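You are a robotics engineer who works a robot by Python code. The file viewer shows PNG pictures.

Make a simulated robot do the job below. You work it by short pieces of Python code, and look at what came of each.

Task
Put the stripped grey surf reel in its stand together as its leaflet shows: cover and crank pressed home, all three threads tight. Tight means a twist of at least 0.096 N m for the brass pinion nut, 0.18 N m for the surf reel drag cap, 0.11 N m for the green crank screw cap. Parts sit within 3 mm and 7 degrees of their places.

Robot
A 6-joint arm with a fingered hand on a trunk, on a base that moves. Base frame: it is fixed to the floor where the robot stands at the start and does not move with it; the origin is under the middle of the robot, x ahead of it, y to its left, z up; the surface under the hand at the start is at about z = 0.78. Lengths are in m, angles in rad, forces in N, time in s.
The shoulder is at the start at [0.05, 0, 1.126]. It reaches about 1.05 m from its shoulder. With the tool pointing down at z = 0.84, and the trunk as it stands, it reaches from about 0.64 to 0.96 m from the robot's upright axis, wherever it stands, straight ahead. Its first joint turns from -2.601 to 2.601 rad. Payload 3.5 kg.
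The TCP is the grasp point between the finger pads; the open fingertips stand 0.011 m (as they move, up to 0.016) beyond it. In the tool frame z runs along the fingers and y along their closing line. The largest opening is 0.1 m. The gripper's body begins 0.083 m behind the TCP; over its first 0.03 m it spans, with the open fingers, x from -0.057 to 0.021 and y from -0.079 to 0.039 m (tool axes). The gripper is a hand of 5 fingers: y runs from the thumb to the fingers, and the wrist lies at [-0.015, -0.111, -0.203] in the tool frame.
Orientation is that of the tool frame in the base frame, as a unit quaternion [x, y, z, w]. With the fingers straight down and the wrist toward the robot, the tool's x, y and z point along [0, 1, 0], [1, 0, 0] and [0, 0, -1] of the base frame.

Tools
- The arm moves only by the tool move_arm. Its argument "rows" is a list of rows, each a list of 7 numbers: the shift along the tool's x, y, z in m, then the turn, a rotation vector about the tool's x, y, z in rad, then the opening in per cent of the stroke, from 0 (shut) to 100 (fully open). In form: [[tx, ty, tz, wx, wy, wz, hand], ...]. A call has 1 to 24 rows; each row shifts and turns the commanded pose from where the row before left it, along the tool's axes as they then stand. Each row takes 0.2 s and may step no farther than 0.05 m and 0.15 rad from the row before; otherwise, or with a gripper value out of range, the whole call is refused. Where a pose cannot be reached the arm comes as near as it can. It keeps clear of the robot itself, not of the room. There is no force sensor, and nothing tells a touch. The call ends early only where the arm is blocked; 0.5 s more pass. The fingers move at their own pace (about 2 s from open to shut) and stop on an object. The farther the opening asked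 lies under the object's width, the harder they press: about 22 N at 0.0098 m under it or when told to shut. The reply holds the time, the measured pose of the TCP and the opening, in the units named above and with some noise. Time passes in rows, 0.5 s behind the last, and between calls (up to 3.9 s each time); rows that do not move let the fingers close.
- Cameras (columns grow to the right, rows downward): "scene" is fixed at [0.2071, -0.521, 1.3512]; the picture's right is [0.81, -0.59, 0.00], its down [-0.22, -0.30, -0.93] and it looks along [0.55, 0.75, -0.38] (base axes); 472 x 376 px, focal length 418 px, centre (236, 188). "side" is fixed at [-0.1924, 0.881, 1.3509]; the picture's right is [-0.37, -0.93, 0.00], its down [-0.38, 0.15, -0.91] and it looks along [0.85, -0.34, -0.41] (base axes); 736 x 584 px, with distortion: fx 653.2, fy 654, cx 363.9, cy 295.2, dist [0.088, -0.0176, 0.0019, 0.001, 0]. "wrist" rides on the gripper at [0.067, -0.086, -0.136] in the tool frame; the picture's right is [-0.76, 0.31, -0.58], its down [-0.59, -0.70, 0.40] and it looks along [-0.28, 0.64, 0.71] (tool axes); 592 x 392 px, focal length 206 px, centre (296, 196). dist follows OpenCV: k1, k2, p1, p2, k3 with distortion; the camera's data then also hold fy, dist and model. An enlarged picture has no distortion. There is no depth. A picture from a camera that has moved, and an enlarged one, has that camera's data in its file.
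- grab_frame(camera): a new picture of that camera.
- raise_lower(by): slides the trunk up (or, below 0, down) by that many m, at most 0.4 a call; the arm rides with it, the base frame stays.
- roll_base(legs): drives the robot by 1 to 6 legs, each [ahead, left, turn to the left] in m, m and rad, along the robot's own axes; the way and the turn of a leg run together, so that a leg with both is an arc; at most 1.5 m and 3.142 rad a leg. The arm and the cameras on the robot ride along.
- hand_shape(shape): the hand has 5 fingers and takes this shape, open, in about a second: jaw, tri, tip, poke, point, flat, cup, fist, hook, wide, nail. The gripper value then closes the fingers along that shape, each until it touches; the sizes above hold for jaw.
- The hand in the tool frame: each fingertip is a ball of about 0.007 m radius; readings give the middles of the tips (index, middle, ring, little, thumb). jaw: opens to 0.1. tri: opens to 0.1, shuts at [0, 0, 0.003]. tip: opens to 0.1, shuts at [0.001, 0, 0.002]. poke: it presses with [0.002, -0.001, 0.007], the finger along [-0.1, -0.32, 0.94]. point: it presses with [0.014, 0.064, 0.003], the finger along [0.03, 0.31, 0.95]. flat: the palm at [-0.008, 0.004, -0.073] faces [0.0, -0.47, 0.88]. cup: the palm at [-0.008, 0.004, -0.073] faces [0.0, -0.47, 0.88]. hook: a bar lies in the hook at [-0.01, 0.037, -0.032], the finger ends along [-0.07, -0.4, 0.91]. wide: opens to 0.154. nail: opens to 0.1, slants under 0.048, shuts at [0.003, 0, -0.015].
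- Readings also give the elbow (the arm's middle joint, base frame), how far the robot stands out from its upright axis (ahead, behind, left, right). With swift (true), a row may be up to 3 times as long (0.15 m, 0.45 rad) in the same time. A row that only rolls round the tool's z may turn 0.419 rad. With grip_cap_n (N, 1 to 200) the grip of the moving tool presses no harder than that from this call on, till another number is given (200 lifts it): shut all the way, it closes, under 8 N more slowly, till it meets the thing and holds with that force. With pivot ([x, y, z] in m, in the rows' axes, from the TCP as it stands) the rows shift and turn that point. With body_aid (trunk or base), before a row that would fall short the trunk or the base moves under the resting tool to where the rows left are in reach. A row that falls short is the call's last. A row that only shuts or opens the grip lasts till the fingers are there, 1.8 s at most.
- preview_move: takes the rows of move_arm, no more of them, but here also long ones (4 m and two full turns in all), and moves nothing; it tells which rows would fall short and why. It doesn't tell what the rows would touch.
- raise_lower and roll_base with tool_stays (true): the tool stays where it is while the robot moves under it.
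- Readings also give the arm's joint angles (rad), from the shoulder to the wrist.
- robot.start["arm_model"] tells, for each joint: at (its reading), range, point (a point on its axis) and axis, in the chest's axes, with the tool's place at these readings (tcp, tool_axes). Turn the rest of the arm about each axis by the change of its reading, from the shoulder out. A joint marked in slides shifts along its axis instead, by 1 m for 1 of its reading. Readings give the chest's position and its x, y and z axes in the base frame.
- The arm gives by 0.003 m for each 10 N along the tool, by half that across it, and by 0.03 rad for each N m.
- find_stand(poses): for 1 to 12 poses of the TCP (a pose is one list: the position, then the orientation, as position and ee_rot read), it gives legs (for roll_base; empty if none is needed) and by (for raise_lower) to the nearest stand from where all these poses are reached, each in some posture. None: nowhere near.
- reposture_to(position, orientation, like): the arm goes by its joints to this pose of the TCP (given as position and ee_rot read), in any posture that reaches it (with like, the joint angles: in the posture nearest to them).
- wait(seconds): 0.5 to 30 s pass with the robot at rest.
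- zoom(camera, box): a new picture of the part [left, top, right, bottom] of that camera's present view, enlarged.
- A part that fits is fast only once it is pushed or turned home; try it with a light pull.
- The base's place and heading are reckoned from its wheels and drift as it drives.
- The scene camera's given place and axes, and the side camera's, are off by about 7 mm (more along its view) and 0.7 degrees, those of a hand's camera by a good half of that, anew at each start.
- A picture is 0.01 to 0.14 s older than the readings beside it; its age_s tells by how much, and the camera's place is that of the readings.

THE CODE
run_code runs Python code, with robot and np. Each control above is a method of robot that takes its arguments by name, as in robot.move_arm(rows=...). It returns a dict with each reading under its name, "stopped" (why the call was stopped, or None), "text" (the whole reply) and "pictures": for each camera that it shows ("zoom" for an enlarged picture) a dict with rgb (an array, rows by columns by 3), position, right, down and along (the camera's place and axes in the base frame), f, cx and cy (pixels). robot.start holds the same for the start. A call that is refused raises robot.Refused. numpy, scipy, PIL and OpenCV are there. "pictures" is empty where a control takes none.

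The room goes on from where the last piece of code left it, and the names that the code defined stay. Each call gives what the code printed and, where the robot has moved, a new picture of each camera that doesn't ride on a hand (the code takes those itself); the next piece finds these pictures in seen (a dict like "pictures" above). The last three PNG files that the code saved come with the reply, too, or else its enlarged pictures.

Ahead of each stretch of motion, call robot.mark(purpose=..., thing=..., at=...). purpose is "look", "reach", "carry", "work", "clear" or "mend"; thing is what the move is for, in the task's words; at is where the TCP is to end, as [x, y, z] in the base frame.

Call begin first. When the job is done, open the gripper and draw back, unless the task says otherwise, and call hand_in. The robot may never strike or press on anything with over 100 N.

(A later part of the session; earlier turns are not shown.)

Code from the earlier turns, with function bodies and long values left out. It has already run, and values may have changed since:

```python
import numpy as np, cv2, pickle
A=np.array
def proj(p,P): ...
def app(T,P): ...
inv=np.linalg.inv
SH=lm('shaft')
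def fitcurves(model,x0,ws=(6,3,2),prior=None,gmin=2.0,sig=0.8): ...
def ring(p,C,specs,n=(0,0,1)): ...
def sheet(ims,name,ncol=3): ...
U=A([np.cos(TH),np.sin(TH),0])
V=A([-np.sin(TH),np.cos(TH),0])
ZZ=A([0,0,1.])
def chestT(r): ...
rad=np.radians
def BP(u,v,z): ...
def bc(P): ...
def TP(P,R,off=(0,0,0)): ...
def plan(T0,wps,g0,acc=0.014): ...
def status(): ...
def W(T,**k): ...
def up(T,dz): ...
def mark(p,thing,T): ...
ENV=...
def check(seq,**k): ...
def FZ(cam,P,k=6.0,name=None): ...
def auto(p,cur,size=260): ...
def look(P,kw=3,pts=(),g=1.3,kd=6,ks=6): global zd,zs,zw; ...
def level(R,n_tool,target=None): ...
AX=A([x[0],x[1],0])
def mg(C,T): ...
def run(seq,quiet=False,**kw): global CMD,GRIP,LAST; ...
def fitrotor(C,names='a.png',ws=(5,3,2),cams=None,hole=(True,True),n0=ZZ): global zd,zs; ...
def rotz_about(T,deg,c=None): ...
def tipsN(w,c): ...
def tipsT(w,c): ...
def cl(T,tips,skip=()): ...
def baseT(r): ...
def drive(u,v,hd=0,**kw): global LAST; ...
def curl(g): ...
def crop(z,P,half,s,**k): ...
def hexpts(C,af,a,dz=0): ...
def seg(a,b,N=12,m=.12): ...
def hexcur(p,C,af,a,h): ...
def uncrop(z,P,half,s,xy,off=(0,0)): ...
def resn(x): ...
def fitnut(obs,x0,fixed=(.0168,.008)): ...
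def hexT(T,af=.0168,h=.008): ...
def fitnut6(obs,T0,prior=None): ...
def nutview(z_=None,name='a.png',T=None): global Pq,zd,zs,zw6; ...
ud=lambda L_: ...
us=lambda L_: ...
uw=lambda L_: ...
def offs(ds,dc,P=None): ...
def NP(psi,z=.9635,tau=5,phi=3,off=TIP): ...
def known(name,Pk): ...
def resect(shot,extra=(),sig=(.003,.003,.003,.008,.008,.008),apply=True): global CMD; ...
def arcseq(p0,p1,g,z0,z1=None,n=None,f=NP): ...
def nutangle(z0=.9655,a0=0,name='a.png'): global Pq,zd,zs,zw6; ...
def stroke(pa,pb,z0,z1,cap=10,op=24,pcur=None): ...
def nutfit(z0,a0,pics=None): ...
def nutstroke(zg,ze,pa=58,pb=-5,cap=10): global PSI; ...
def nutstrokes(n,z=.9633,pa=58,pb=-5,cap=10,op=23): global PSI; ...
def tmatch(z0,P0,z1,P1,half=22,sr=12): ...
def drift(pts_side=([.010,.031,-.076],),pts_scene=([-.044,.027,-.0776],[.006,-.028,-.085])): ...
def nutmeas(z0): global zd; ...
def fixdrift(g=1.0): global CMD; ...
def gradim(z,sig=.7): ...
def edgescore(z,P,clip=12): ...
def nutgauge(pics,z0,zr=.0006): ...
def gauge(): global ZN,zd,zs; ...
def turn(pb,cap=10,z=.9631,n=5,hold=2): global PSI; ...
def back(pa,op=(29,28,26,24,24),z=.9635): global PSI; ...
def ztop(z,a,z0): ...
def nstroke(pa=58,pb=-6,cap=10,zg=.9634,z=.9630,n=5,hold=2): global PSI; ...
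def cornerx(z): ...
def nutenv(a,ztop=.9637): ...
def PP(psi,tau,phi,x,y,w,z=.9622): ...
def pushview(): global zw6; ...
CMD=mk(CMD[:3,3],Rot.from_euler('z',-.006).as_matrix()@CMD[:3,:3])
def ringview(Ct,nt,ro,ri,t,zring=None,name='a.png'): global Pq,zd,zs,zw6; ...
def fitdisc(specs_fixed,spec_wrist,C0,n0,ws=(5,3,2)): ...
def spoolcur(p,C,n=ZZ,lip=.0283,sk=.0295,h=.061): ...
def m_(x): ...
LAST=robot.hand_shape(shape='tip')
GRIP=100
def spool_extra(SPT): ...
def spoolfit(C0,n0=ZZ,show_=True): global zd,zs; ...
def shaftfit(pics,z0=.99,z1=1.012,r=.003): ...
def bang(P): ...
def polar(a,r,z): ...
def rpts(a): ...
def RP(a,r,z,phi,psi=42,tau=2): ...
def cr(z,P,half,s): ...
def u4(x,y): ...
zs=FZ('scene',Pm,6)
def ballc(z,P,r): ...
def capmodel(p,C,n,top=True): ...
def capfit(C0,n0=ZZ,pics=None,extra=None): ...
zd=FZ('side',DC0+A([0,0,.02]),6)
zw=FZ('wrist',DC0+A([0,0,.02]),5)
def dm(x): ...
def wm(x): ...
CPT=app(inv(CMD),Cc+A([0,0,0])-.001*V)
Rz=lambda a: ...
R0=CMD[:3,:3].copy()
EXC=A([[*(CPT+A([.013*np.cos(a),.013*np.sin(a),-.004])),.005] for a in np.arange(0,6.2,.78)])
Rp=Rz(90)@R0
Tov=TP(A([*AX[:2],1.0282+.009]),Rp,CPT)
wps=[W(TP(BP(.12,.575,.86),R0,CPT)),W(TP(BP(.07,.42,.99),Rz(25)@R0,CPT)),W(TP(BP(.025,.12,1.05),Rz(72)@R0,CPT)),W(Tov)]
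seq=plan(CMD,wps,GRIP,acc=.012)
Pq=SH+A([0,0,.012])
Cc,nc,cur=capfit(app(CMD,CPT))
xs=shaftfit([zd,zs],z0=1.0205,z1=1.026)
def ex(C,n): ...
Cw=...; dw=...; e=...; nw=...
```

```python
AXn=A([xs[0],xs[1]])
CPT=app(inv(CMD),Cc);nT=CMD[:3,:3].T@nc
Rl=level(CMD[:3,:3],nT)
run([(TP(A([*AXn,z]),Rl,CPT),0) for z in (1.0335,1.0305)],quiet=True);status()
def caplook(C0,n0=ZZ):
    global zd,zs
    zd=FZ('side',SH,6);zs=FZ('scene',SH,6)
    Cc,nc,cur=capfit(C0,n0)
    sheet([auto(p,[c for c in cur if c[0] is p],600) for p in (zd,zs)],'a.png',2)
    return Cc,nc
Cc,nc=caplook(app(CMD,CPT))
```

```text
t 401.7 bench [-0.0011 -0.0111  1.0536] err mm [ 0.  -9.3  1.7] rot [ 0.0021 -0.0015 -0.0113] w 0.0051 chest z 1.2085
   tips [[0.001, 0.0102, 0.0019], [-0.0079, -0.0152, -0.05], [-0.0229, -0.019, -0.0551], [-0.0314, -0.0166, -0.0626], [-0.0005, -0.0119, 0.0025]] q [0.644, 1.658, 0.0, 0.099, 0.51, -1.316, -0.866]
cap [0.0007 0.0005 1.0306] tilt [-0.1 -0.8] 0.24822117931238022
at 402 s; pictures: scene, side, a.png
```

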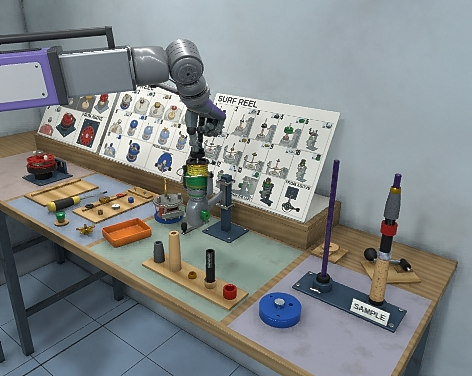

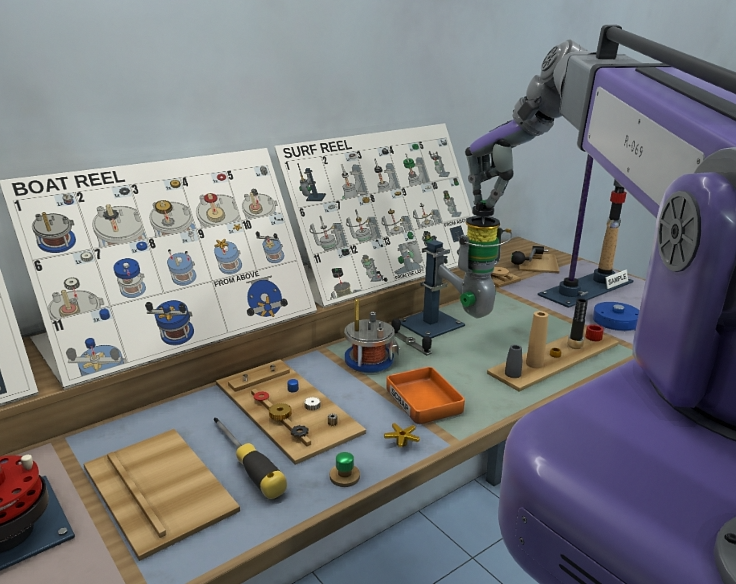

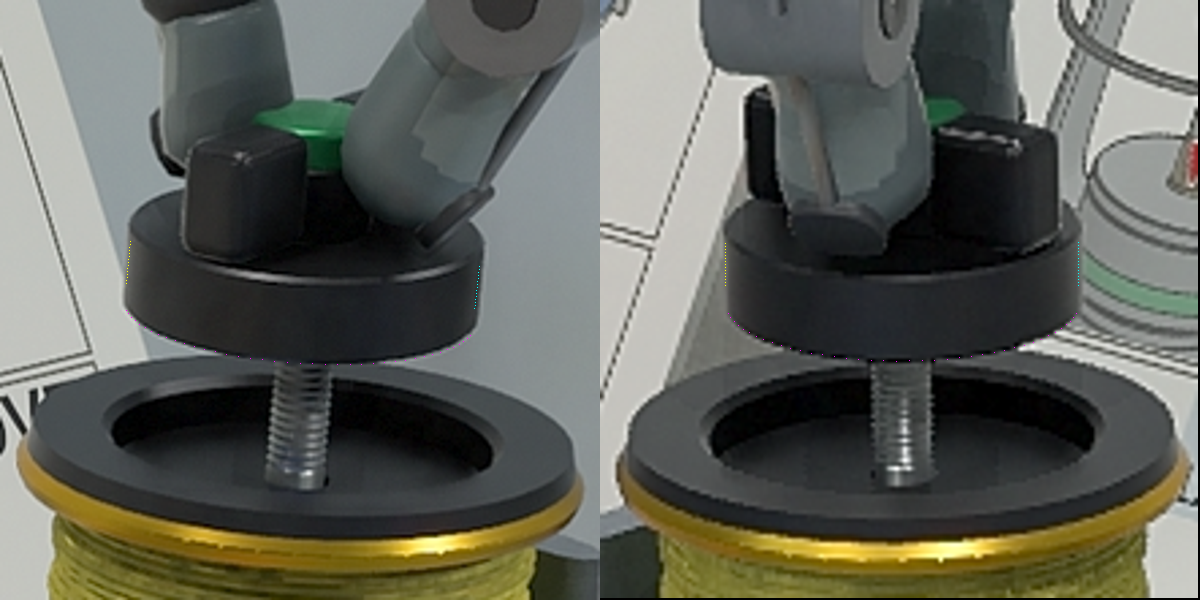

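```python
T=CMD.copy();T[:3,3]+=-.0007*U-.0004*V
run([(up(T,-d),0) for d in (.0005,.002,.004,.006,.008)],quiet=True);status()
print('expected',bc(app(CMD,CPT)))
Cc,nc=caplook(A([*AXn,app(CMD,CPT)[2]]))
```

```text
t 403.2 bench [-0.0019 -0.0128  1.0456] err mm [  0.3 -10.6   1.7] rot [ 0.002  -0.0014 -0.0141] w 0.0051 chest z 1.2085
   tips [[0.001, 0.0102, 0.0019], [-0.0079, -0.0152, -0.05], [-0.0229, -0.019, -0.0551], [-0.0314, -0.0166, -0.0626], [-0.0005, -0.0119, 0.0025]] q [0.646, 1.646, 0.0, 0.099, 0.511, -1.307, -0.873]
expected [-0.0009 -0.0004  1.0225]
cap [ 0.0001 -0.0001  1.0234] tilt [ 0.6 -1.5] 0.3529214411980191
at 403 s; pictures: scene, side, a.png
```

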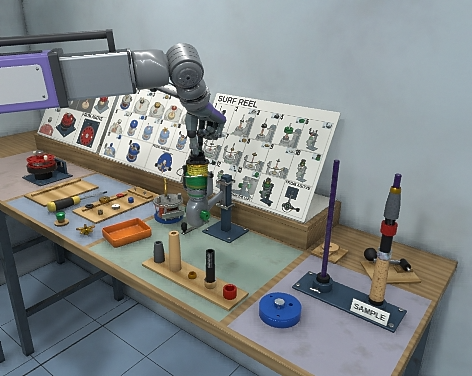

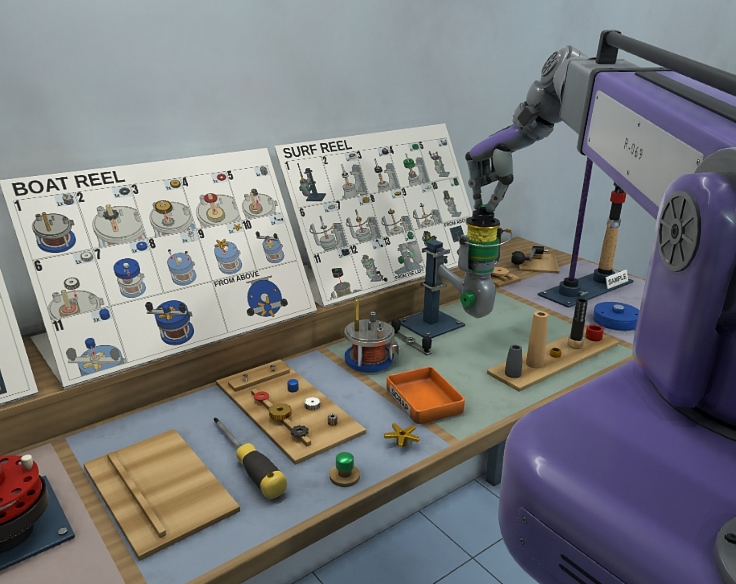

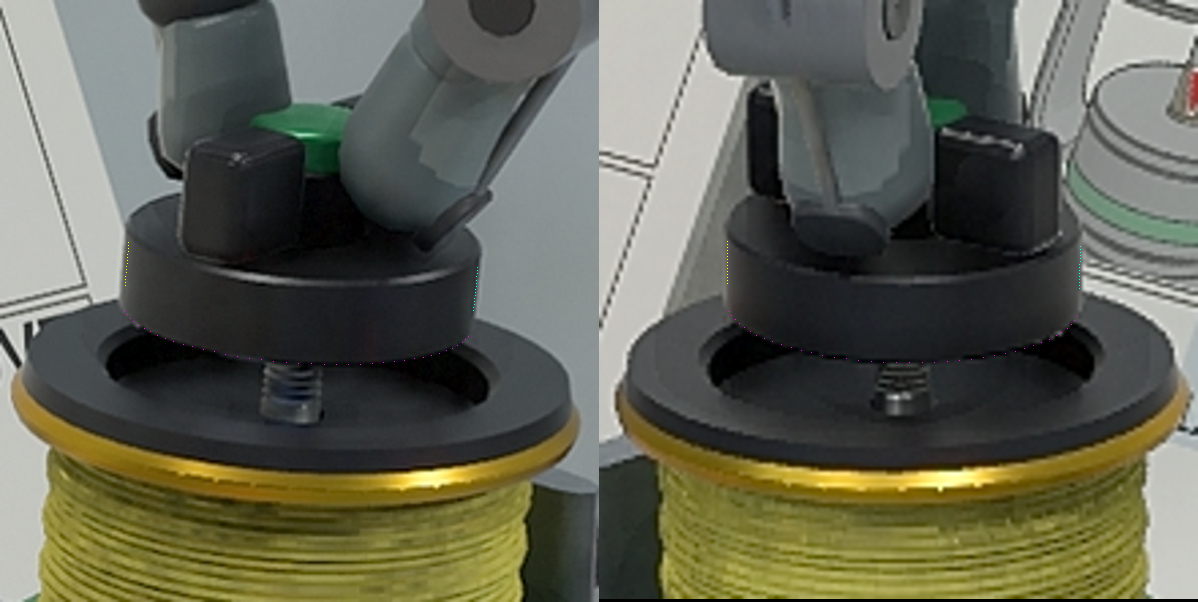

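```python
T=CMD.copy();T[:3,3]+=.0003*V
run([(up(T,-d),0) for d in (.002,.004,.0055)],quiet=True);status()
print('expected',bc(app(CMD,CPT)))
Cc,nc=caplook(A([*AXn,app(CMD,CPT)[2]+.001]))
```

```text
t 404.3 bench [-0.0015 -0.0118  1.0416] err mm [ 0.5 -9.8  3.2] rot [ 0.002  -0.0014 -0.0141] w 0.0048 chest z 1.2085
   tips [[0.0008, 0.0095, 0.0016], [-0.0079, -0.0152, -0.05], [-0.0229, -0.019, -0.0551], [-0.0314, -0.0166, -0.0626], [-0.0005, -0.0119, 0.0025]] q [0.644, 1.635, 0.0, 0.099, 0.513, -1.299, -0.876]
expected [-0.0009 -0.0001  1.017 ]
cap [-0.0003  0.0005  1.0153] tilt [ 3.3 -6.7] 0.4489751955650283
at 404 s; pictures: scene, side, a.png
```

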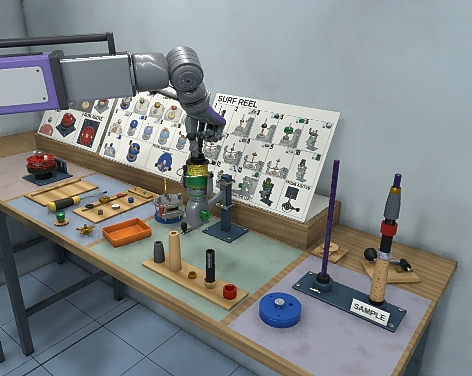

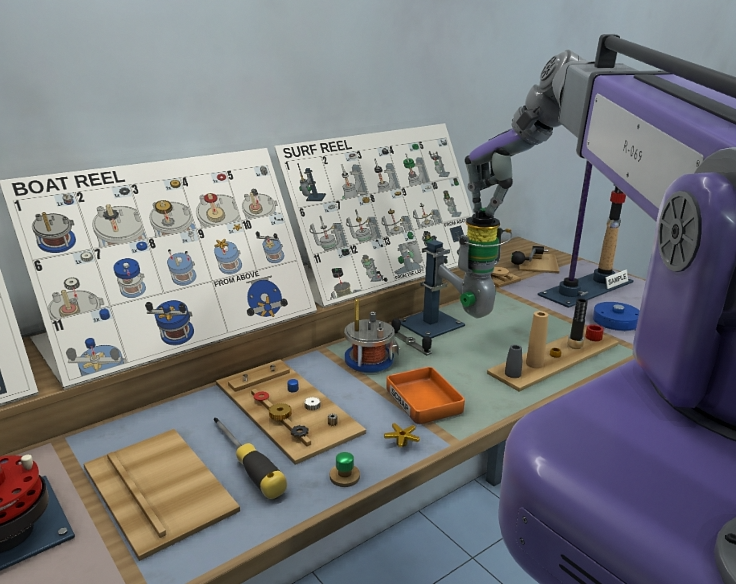

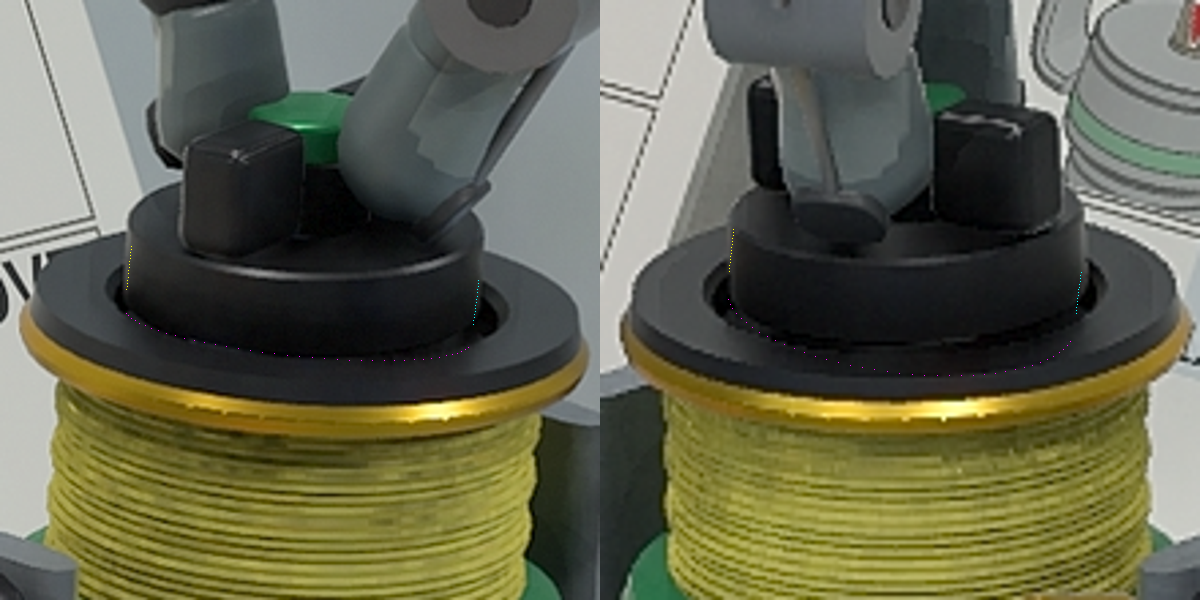

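```python
mark('work','surf reel drag cap',CMD)
P0=app(CMD,CPT);R0=CMD[:3,:3].copy()
def CT(a,z): return TP(A([P0[0],P0[1],z]),Rz(a)@R0,CPT)
seq=arcseq(0,-110,0,P0[2]+.0003,P0[2]+.0001,f=CT)
print(len(seq),[round(float(mg(chestT(LAST),T)),2) for T,g in seq])
check(seq,top=4,tips=tipsT(.009,curl(0)),skip=('shaft',))
run(seq,quiet=True);status()
look(SH,kw=4)
```

```text
9 [0.42, 0.34, 0.26, 0.2, 0.19, 0.23, 0.29, 0.37, 0.43]
9 rows; margin 0.19 dq max [0.06 0.   0.   0.02 0.21 0.11 0.38] end q [ 0.32  1.63  0.    0.09 -0.58 -1.45  1.43]
  clear [('index', 'spool', 9.9, 8), ('thumb', 'spool', 10.6, 8), ('index', 'rotor', 38.0, 6), ('thumb', 'rotor', 38.9, 8)]
t 406.5 bench [-0.0056 -0.0106  1.0404] err mm [  0.6 -10.    1.9] rot [-0.0036 -0.0048 -0.0121] w 0.0102 chest z 1.2085
   tips [[0.0008, 0.0101, 0.0033], [-0.0079, -0.0152, -0.05], [-0.0229, -0.019, -0.0551], [-0.0314, -0.0166, -0.0626], [0.001, -0.011, 0.0032]] q [0.337, 1.639, 0.0, 0.087, -0.583, -1.447, 1.424]
at 407 s; pictures: scene, side, a.png, b.png, c.png
```

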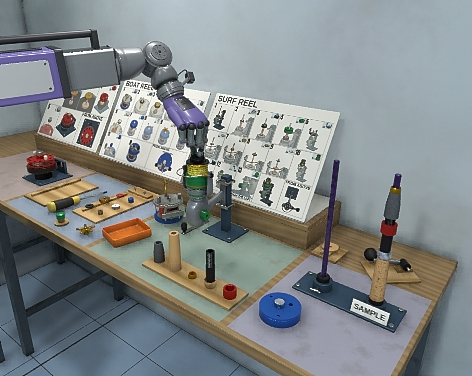

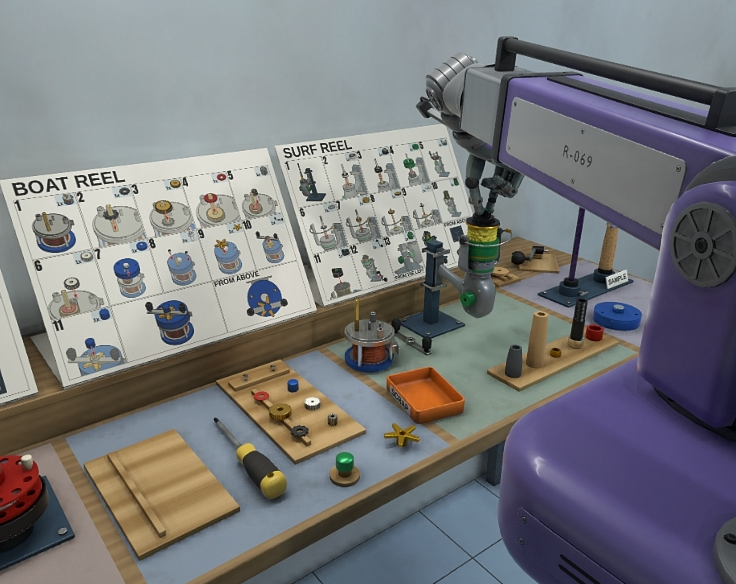

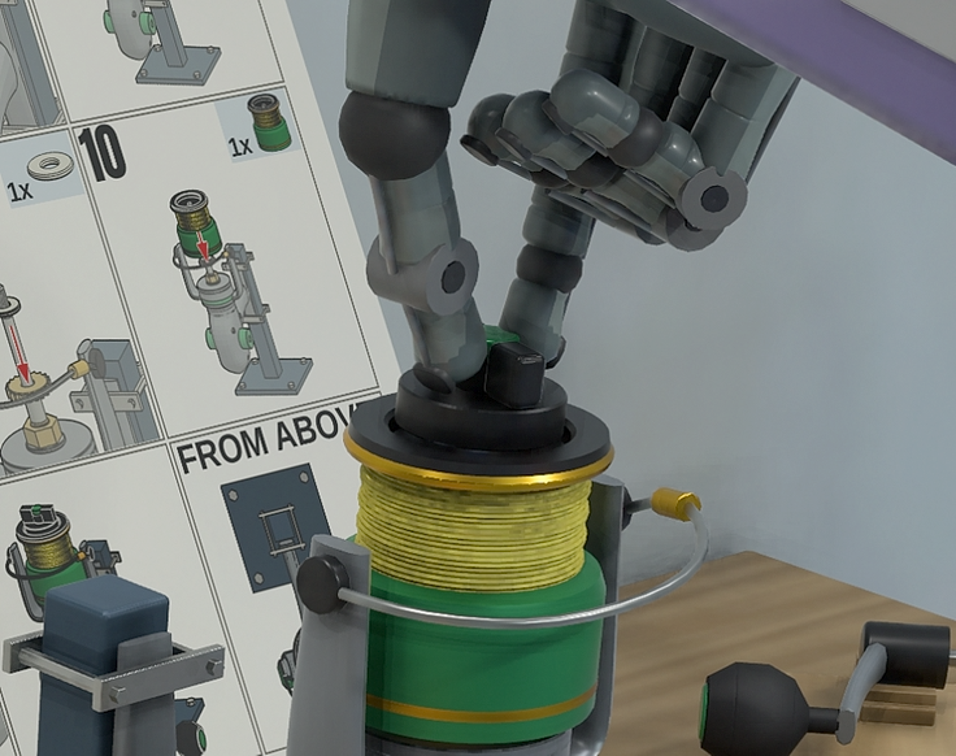

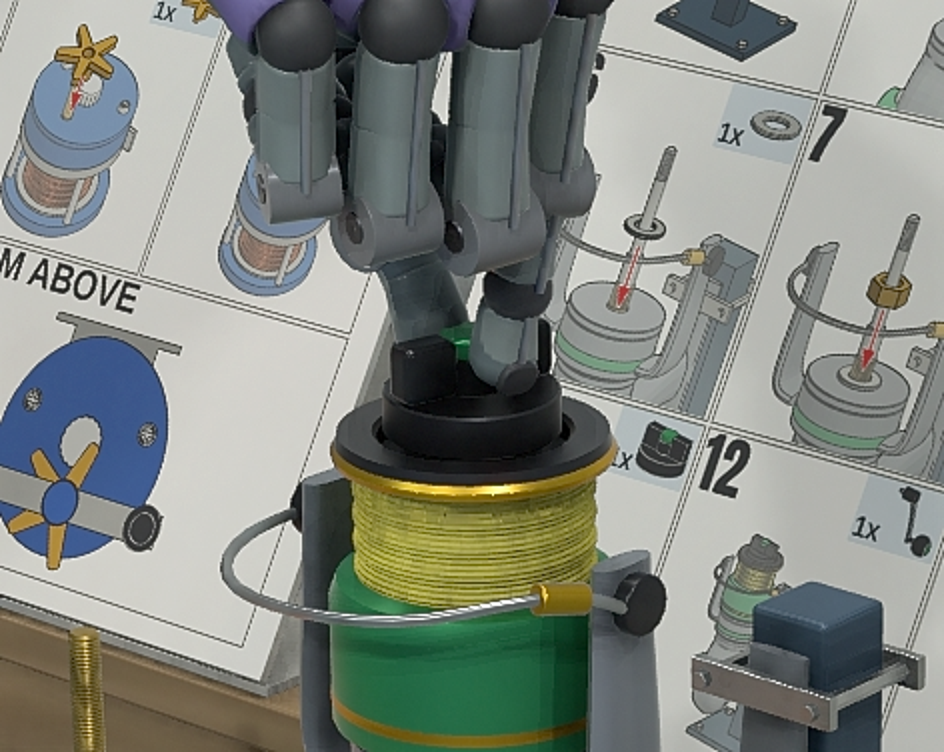

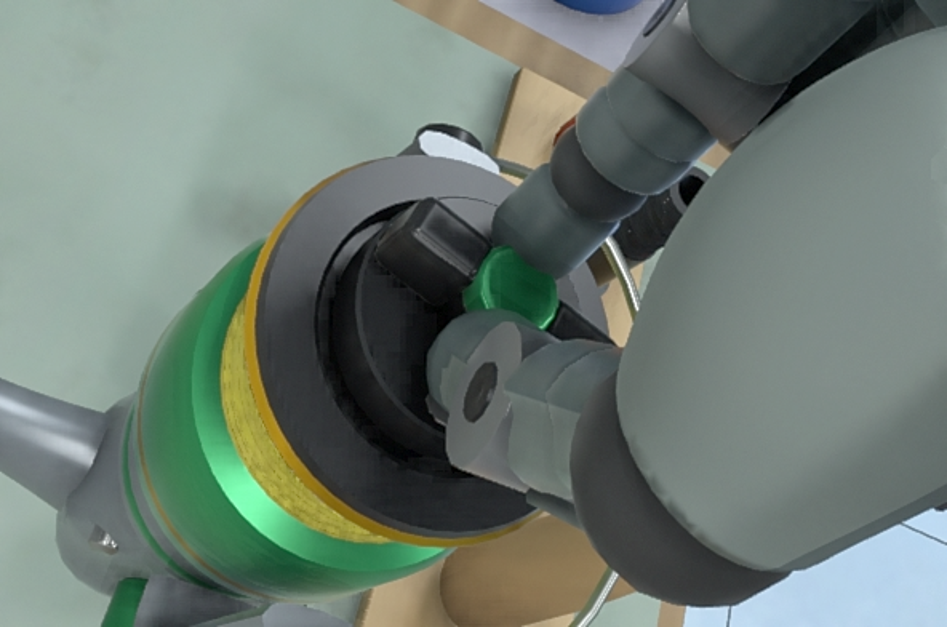

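```python
def axis_w(k=3.5,show_=False):
    global zw
    zw=FZ('wrist',A([*AXn,1.018]),k)
    m=lambda x: ring(zw,A([x[0],x[1],1.0181]),[(.0283,-.0045,[(-65,65)])],ZZ)+ring(zw,A([x[0],x[1],1.0181]),[(.0273,0,[(90,110)])],ZZ)
    x,e=fitcurves(m,[*AXn],ws=(8,4,2),prior=[.003,.003]);print('axis in CMD frame',bc(A([*x,1])),e)
    if show_: auto(zw,m(x),700).save('c.png')
    return x
xw=axis_w(show_=True)
def greentop(z0):
    global zd,zs
    zd=FZ('side',SH,6);zs=FZ('scene',SH,6);out=[]
    for z in (zd,zs):
        I=z['rgb'].astype(float);G=np.clip(I[...,1]-np.maximum(I[...,0],I[...,2]),0,None)
        c=proj(z,A([*AXn,z0]));x0=int(round(c[0]));y0=int(round(c[1]))
        col=G[y0-22:y0+8,x0-3:x0+4].mean(1);hi=np.percentile(col,85)
        if hi<15: out.append(np.nan);continue
        i=np.argmax(col>hi/2);y=y0-22+i-1+(hi/2-col[i-1])/(col[i]-col[i-1])
        d=A([*AXn,z0])-z['position'];d[2]=0;d/=np.linalg.norm(d);Pf=A([*AXn,z0])+.0063*d
        a=proj(z,Pf)[1];b=proj(z,Pf+A([0,0,.001]))[1];out.append(z0+.001*(y-a)/(b-a))
    return np.round(out,5)
print(greentop(1.0385))
```

```text
axis in CMD frame [-0.0009 -0.0008  1.    ] 0.2606569010236528
[nan nan]
at 407 s; pictures: c.png
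```

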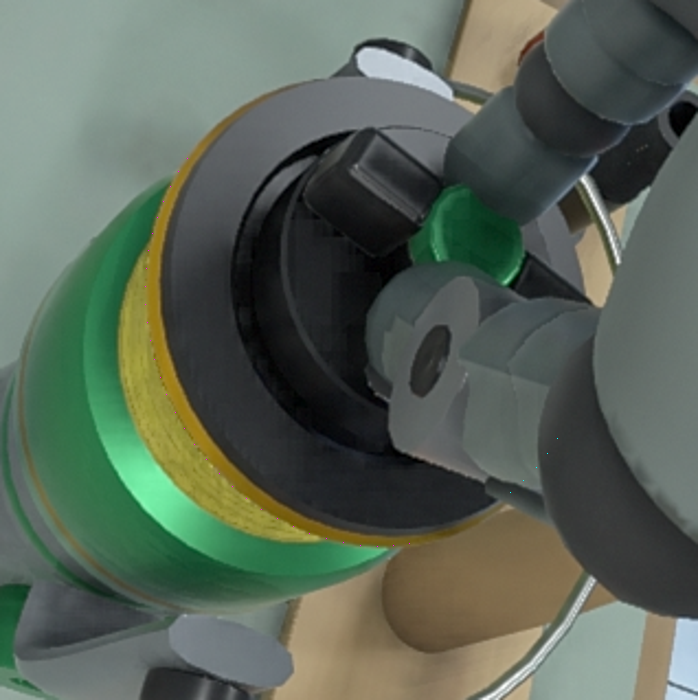

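```python
RD=CMD[:3,:3].copy();IX45=A([.0002,.0287,.0037])
AXd=A([*xw,0])
def DI(a,z,r=.0165,R=None,ix=None):
    return TP(AXd+r*(np.cos(rad(a))*U+np.sin(rad(a))*V)+A([0,0,z]),RD if R is None else R,IX45 if ix is None else ix)
zc=app(CMD,CPT)[2];print(zc, app(CMD,IX45)[2],bang(app(CMD,IX45)))
ZI=1.0186+.0086+.0078
seq=[(up(CMD,.0012),45),(up(CMD,.0012),45),(DI(-102,ZI+.0008,.0255),45),(DI(-110,ZI+.0006,.022),45),(DI(-122,ZI+.0002,.0185),45),(DI(-134,ZI,.017),45)]
run(seq,quiet=True,grip_cap_n=200);status()
print(greentop(1.0385))
xw=axis_w()
def capview(zb=1.0186,a=None):
    Pc=A([*AXn,zb+.012]);ls=lambda z:[]
    if a is not None:
        def ls(z):
            e=np.cos(rad(a))*U+np.sin(rad(a))*V;f=np.cross(ZZ,e);C=A([*AXn,zb+.0195])
            if z is zw: C=A([*xw,zb+.0195])
            c=[C+s*.017*e+t*.0036*f for s,t in ((1,1),(-1,1),(-1,-1),(1,-1),(1,1))]
            return [proj(z,np.concatenate([np.linspace(c[i],c[i+1],25) for i in range(4)]))]
    sheet([crop(zd,Pc,110,2.4,lines=ls(zd)),crop(zs,Pc,75,3.52,lines=ls(zs)),crop(zw,Pc,132,2,lines=ls(zw))],'a.png',3)
capview(a=-8)
```

```text
1.0171 1.0335796957424763 (np.float64(256.7482500996212), np.float64(0.029927072724580988))
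t 408.2 bench [-0.0114  0.0048  1.043 ] err mm [  0.8 -10.7   3.1] rot [ 0.0002 -0.0006 -0.0118] w 0.0501 chest z 1.2085
   tips [[0.0004, 0.0289, 0.0042], [-0.0097, -0.0124, -0.0344], [-0.0234, -0.0169, -0.0399], [-0.0323, -0.0156, -0.0501], [-0.0001, -0.0302, 0.0031]] q [0.314, 1.642, 0.0, 0.077, -0.583, -1.463, 1.435]
[1.037   nan]
axis in CMD frame [-0.0007 -0.0006  1.    ] 0.31562371188035343
at 408 s; pictures: scene, side, a.png
```

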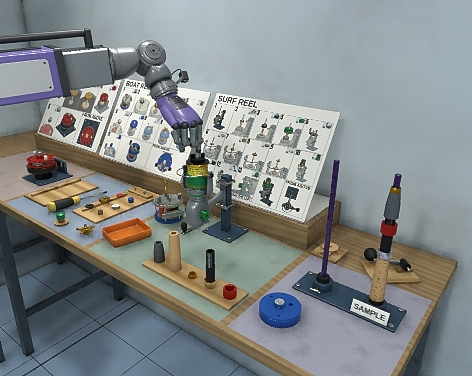

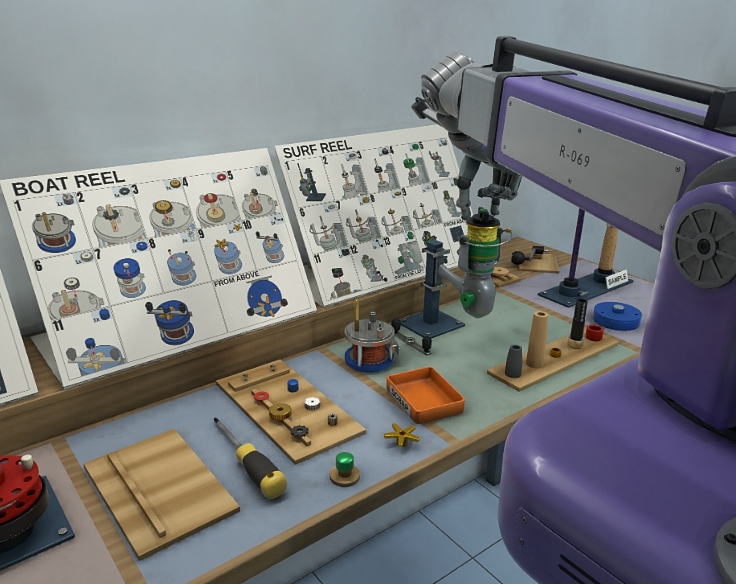

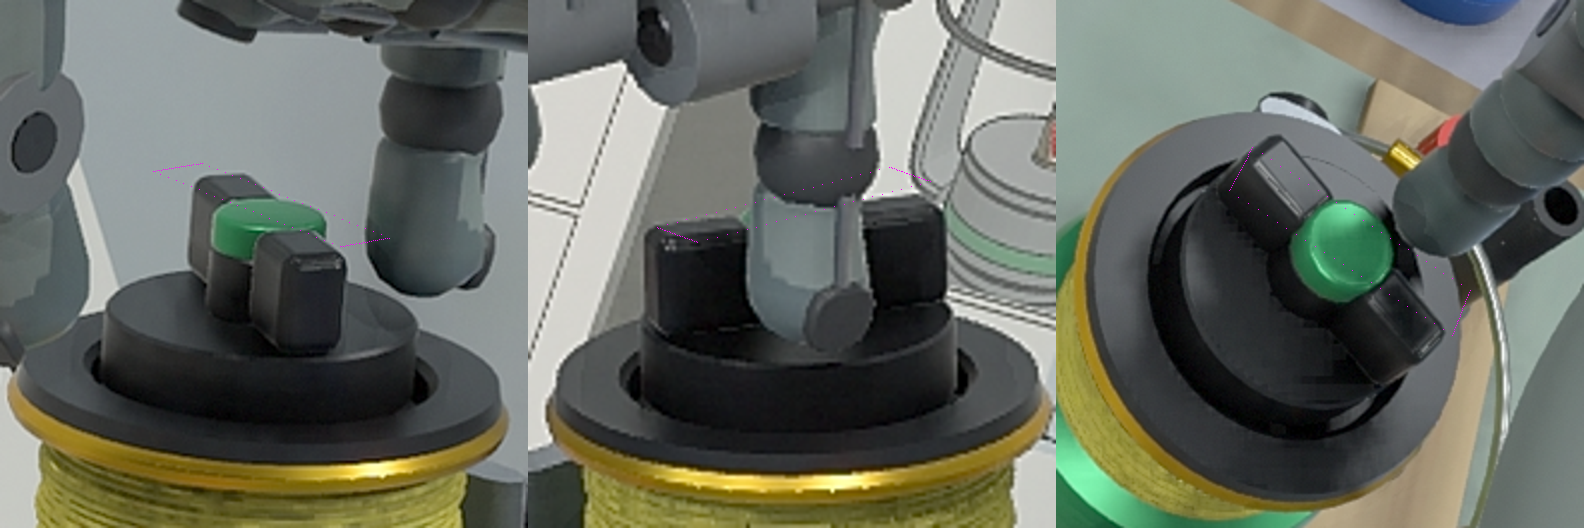

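```python
AXd=A([*xw,0]);DA=-134
def dial(a1,z0,z1,step=30,r=.0168):
    global DA
    n=max(2,int(np.ceil(abs(a1-DA)/step)));s=np.linspace(0,1,n+1)[1:]
    seq=[(DI(DA+(a1-DA)*t,z0+(z1-z0)*t,r),45) for t in s]
    run(seq,quiet=True);DA=a1;status()
run([(DI(-150,1.0330,.0168),45)],quiet=True) if False else None
seq=[(DI(-148,1.0333,.0168),45)]+[(DI(a,1.0325+(a+166)/180*.0004,.0168),45) for a in (-170,-200,-230,-260,-290,-320,-346)]
run(seq,quiet=True);DA=-346;status()
print(greentop(1.0367));xw=axis_w();capview(1.017,a=DA-39)
```

```text
t 410.4 bench [0.0172 0.0242 1.0385] err mm [ 0.3 -7.8  1.5] rot [ 0.0002 -0.0006 -0.0118] w 0.0426 chest z 1.2083
   tips [[0.0011, 0.0256, 0.0036], [-0.0092, -0.0129, -0.0323], [-0.0234, -0.0169, -0.0399], [-0.0329, -0.0166, -0.0485], [-0.0001, -0.0302, 0.0031]] q [0.271, 1.635, 0.0, 0.098, -0.59, -1.482, 1.477]
[1.0363 1.0361]
axis in CMD frame [-0.0014 -0.0019  1.    ] 0.333442222565195
at 411 s; pictures: scene, side, a.png
```

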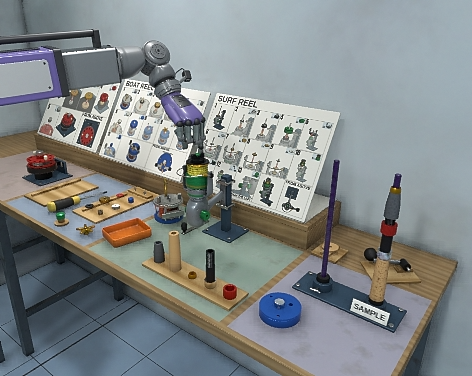

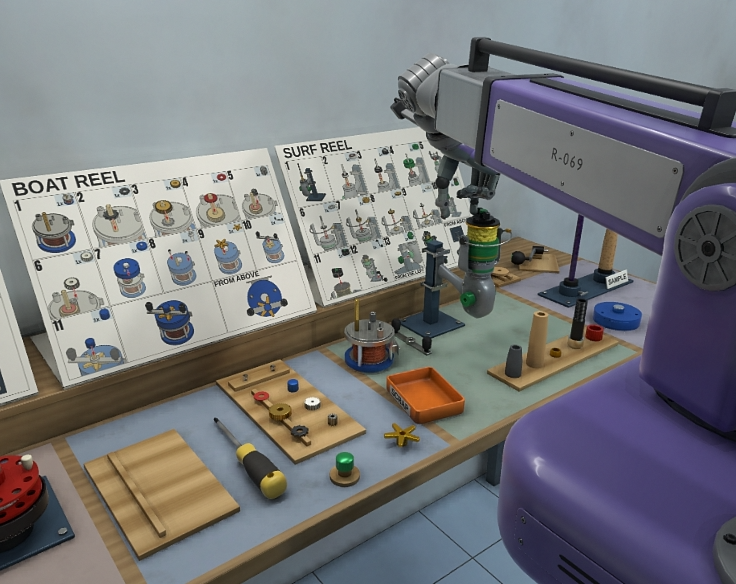

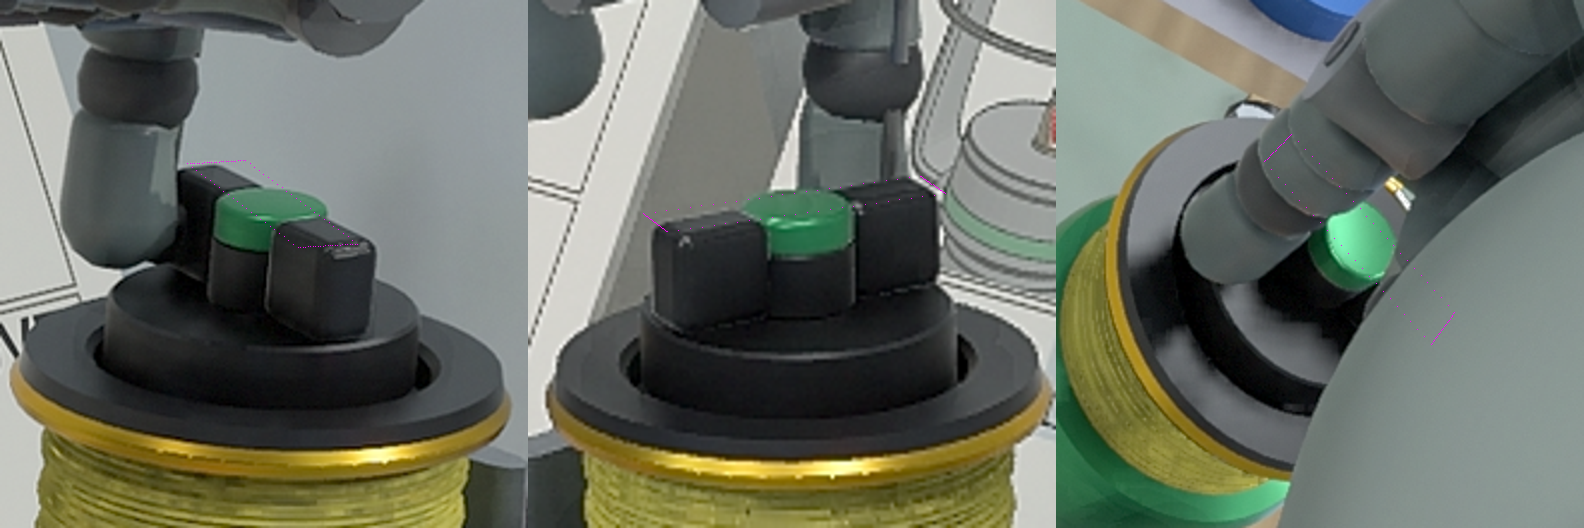

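```python
AXd=A([*(0.5*xw+0.5*AXd[:2]),0])
dial(-526,1.0321,1.0316)
print(greentop(1.036));xw=axis_w();capview(1.016,a=DA-39)
```

```text
t 413.8 bench [-0.0148  0.0128  1.0393] err mm [  2.  -10.1   2.8] rot [ 0.0002 -0.0026 -0.0099] w 0.049 chest z 1.2094
   tips [[-0.0001, 0.0318, 0.0043], [-0.0092, -0.0129, -0.0323], [-0.0234, -0.0169, -0.0399], [-0.0329, -0.0166, -0.0485], [-0.0001, -0.0302, 0.0031]] q [0.304, 1.637, 0.0, 0.07, -0.585, -1.464, 1.447]
[1.0359 1.0344]
axis in CMD frame [-0.0018 -0.0002  1.    ] 0.46373135346968813
at 414 s; pictures: scene, side, a.png
```

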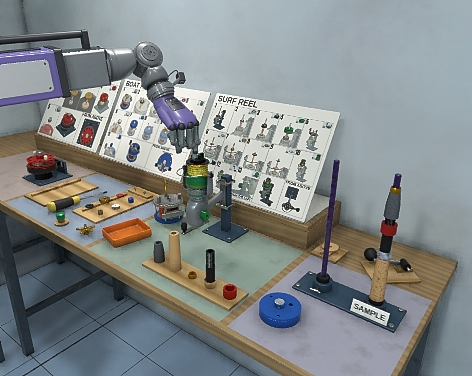

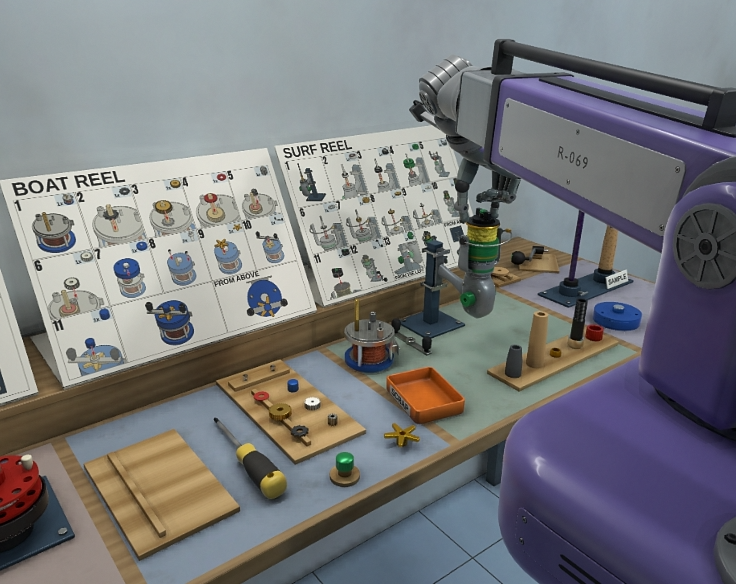

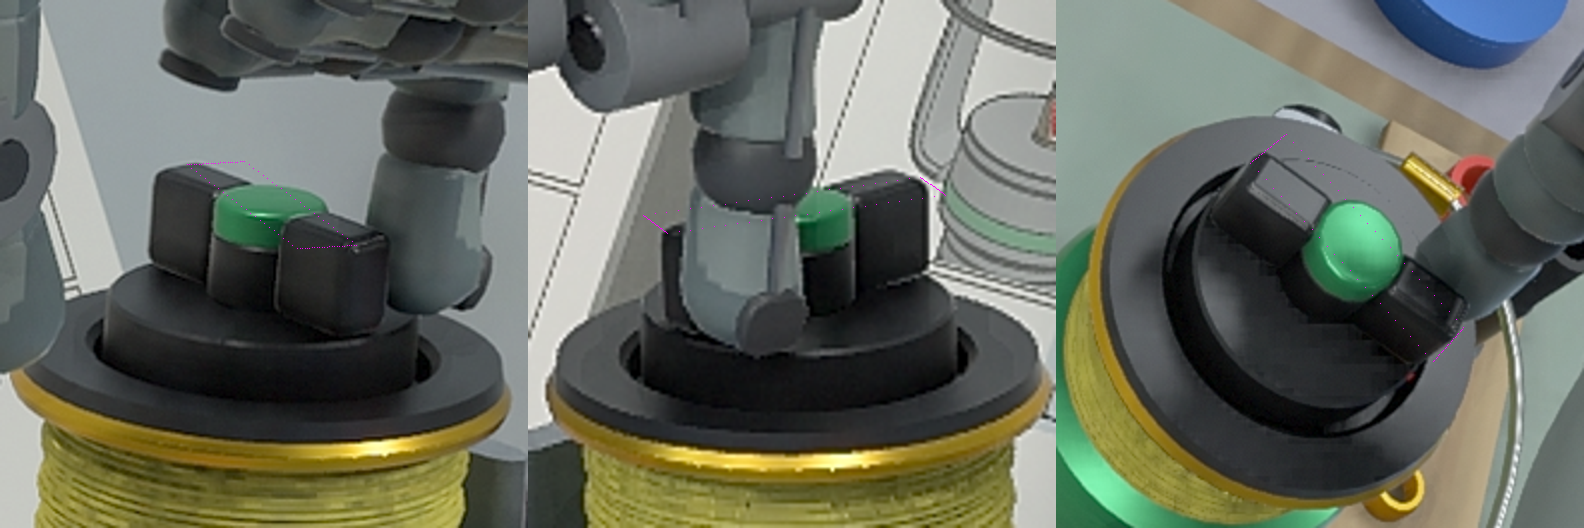

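```python
dial(-526-540,1.0315,1.0302,r=.0172)
print(greentop(1.0348));xw=axis_w();capview(1.015,a=DA-39+12)
```

```text
t 418.5 bench [0.0183 0.0228 1.0371] err mm [ 1.6 -8.3  2. ] rot [ 0.002  -0.0005 -0.0078] w 0.035 chest z 1.2076
   tips [[0.0011, 0.0268, 0.0042], [-0.0092, -0.0129, -0.0323], [-0.0234, -0.0169, -0.0399], [-0.0329, -0.0166, -0.0485], [-0.0001, -0.0302, 0.0031]] q [0.272, 1.632, 0.0, 0.099, -0.588, -1.478, 1.477]
[1.0344 1.0342]
axis in CMD frame [-0.0008  0.0006  1.    ] 0.19619596358164876
at 420 s; pictures: scene, side, a.png
```

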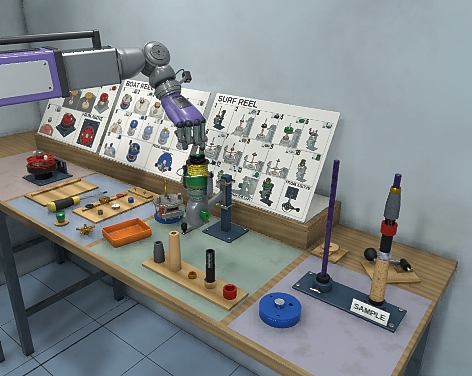

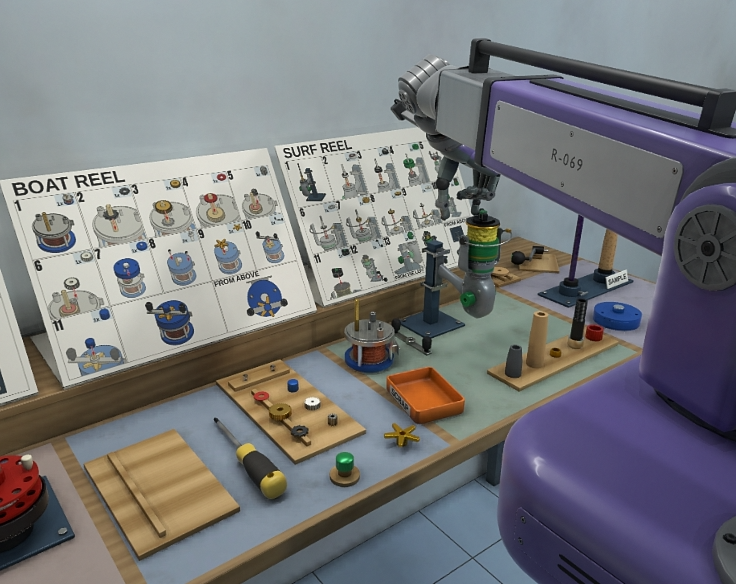

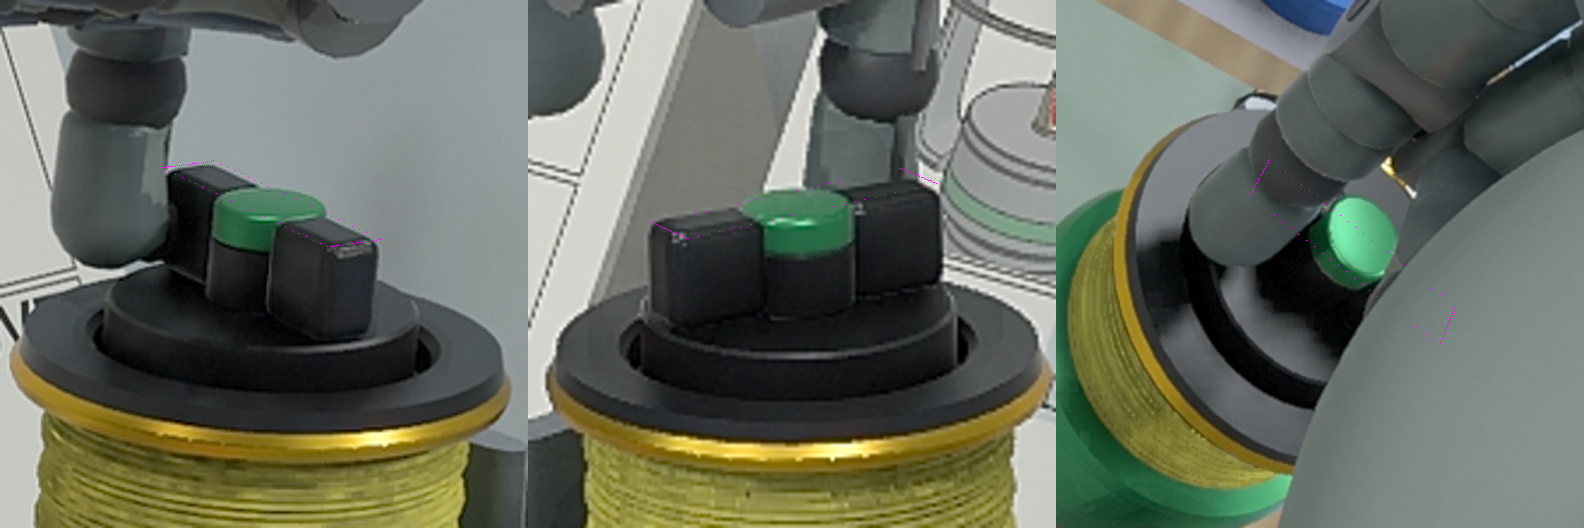

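```python
dial(DA-120,1.0302,1.0299,r=.0172)
print(DA,greentop(1.034));xw=axis_w();capview(1.0145,a=DA-39+12)
```

```text
t 421.0 bench [-0.0048  0.0006  1.0363] err mm [  0.4 -10.2   1.5] rot [-0.0021  0.0012 -0.0079] w 0.0482 chest z 1.2076
   tips [[0.0002, 0.0321, 0.0036], [-0.0092, -0.0129, -0.0323], [-0.0234, -0.0169, -0.0399], [-0.0329, -0.0166, -0.0485], [-0.0001, -0.0302, 0.0031]] q [0.319, 1.632, 0.0, 0.084, -0.581, -1.452, 1.436]
-1186 [1.034 1.034]
axis in CMD frame [-0.001 -0.001  1.   ] 0.344956576157359
at 421 s; pictures: scene, side, a.png
```

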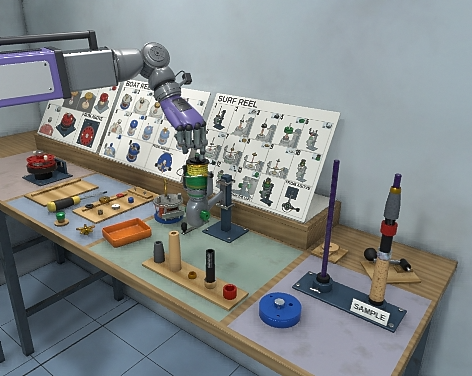

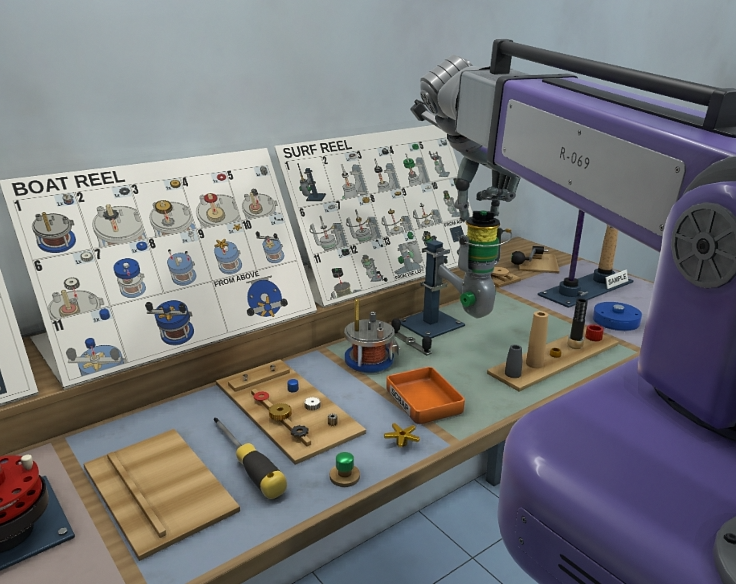

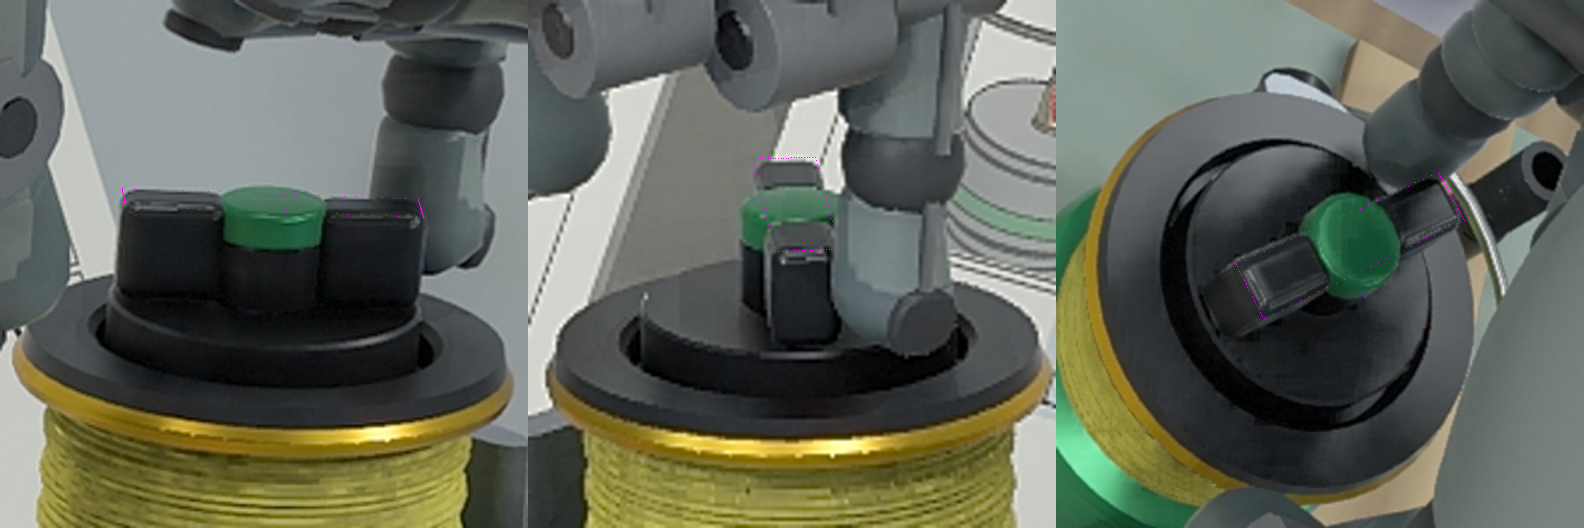

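```python
dial(DA-90,1.0298,1.0296,r=.0170)
print(DA,greentop(1.034));xw=axis_w();capview(1.0143,a=DA-39+12)
```

```text
t 422.1 bench [-0.016   0.0223  1.0373] err mm [ 0.6 -9.7  2.8] rot [-0.0021  0.0012 -0.0099] w 0.0463 chest z 1.2091
   tips [[0.0, 0.0298, 0.0046], [-0.0092, -0.0129, -0.0323], [-0.0234, -0.0169, -0.0399], [-0.0329, -0.0166, -0.0485], [-0.0001, -0.0302, 0.0031]] q [0.288, 1.635, 0.0, 0.066, -0.588, -1.471, 1.463]
-1276 [1.0339 1.0337]
axis in CMD frame [-0.0003 -0.      1.    ] 0.24055483239839942
at 422 s; pictures: scene, side, a.png
```

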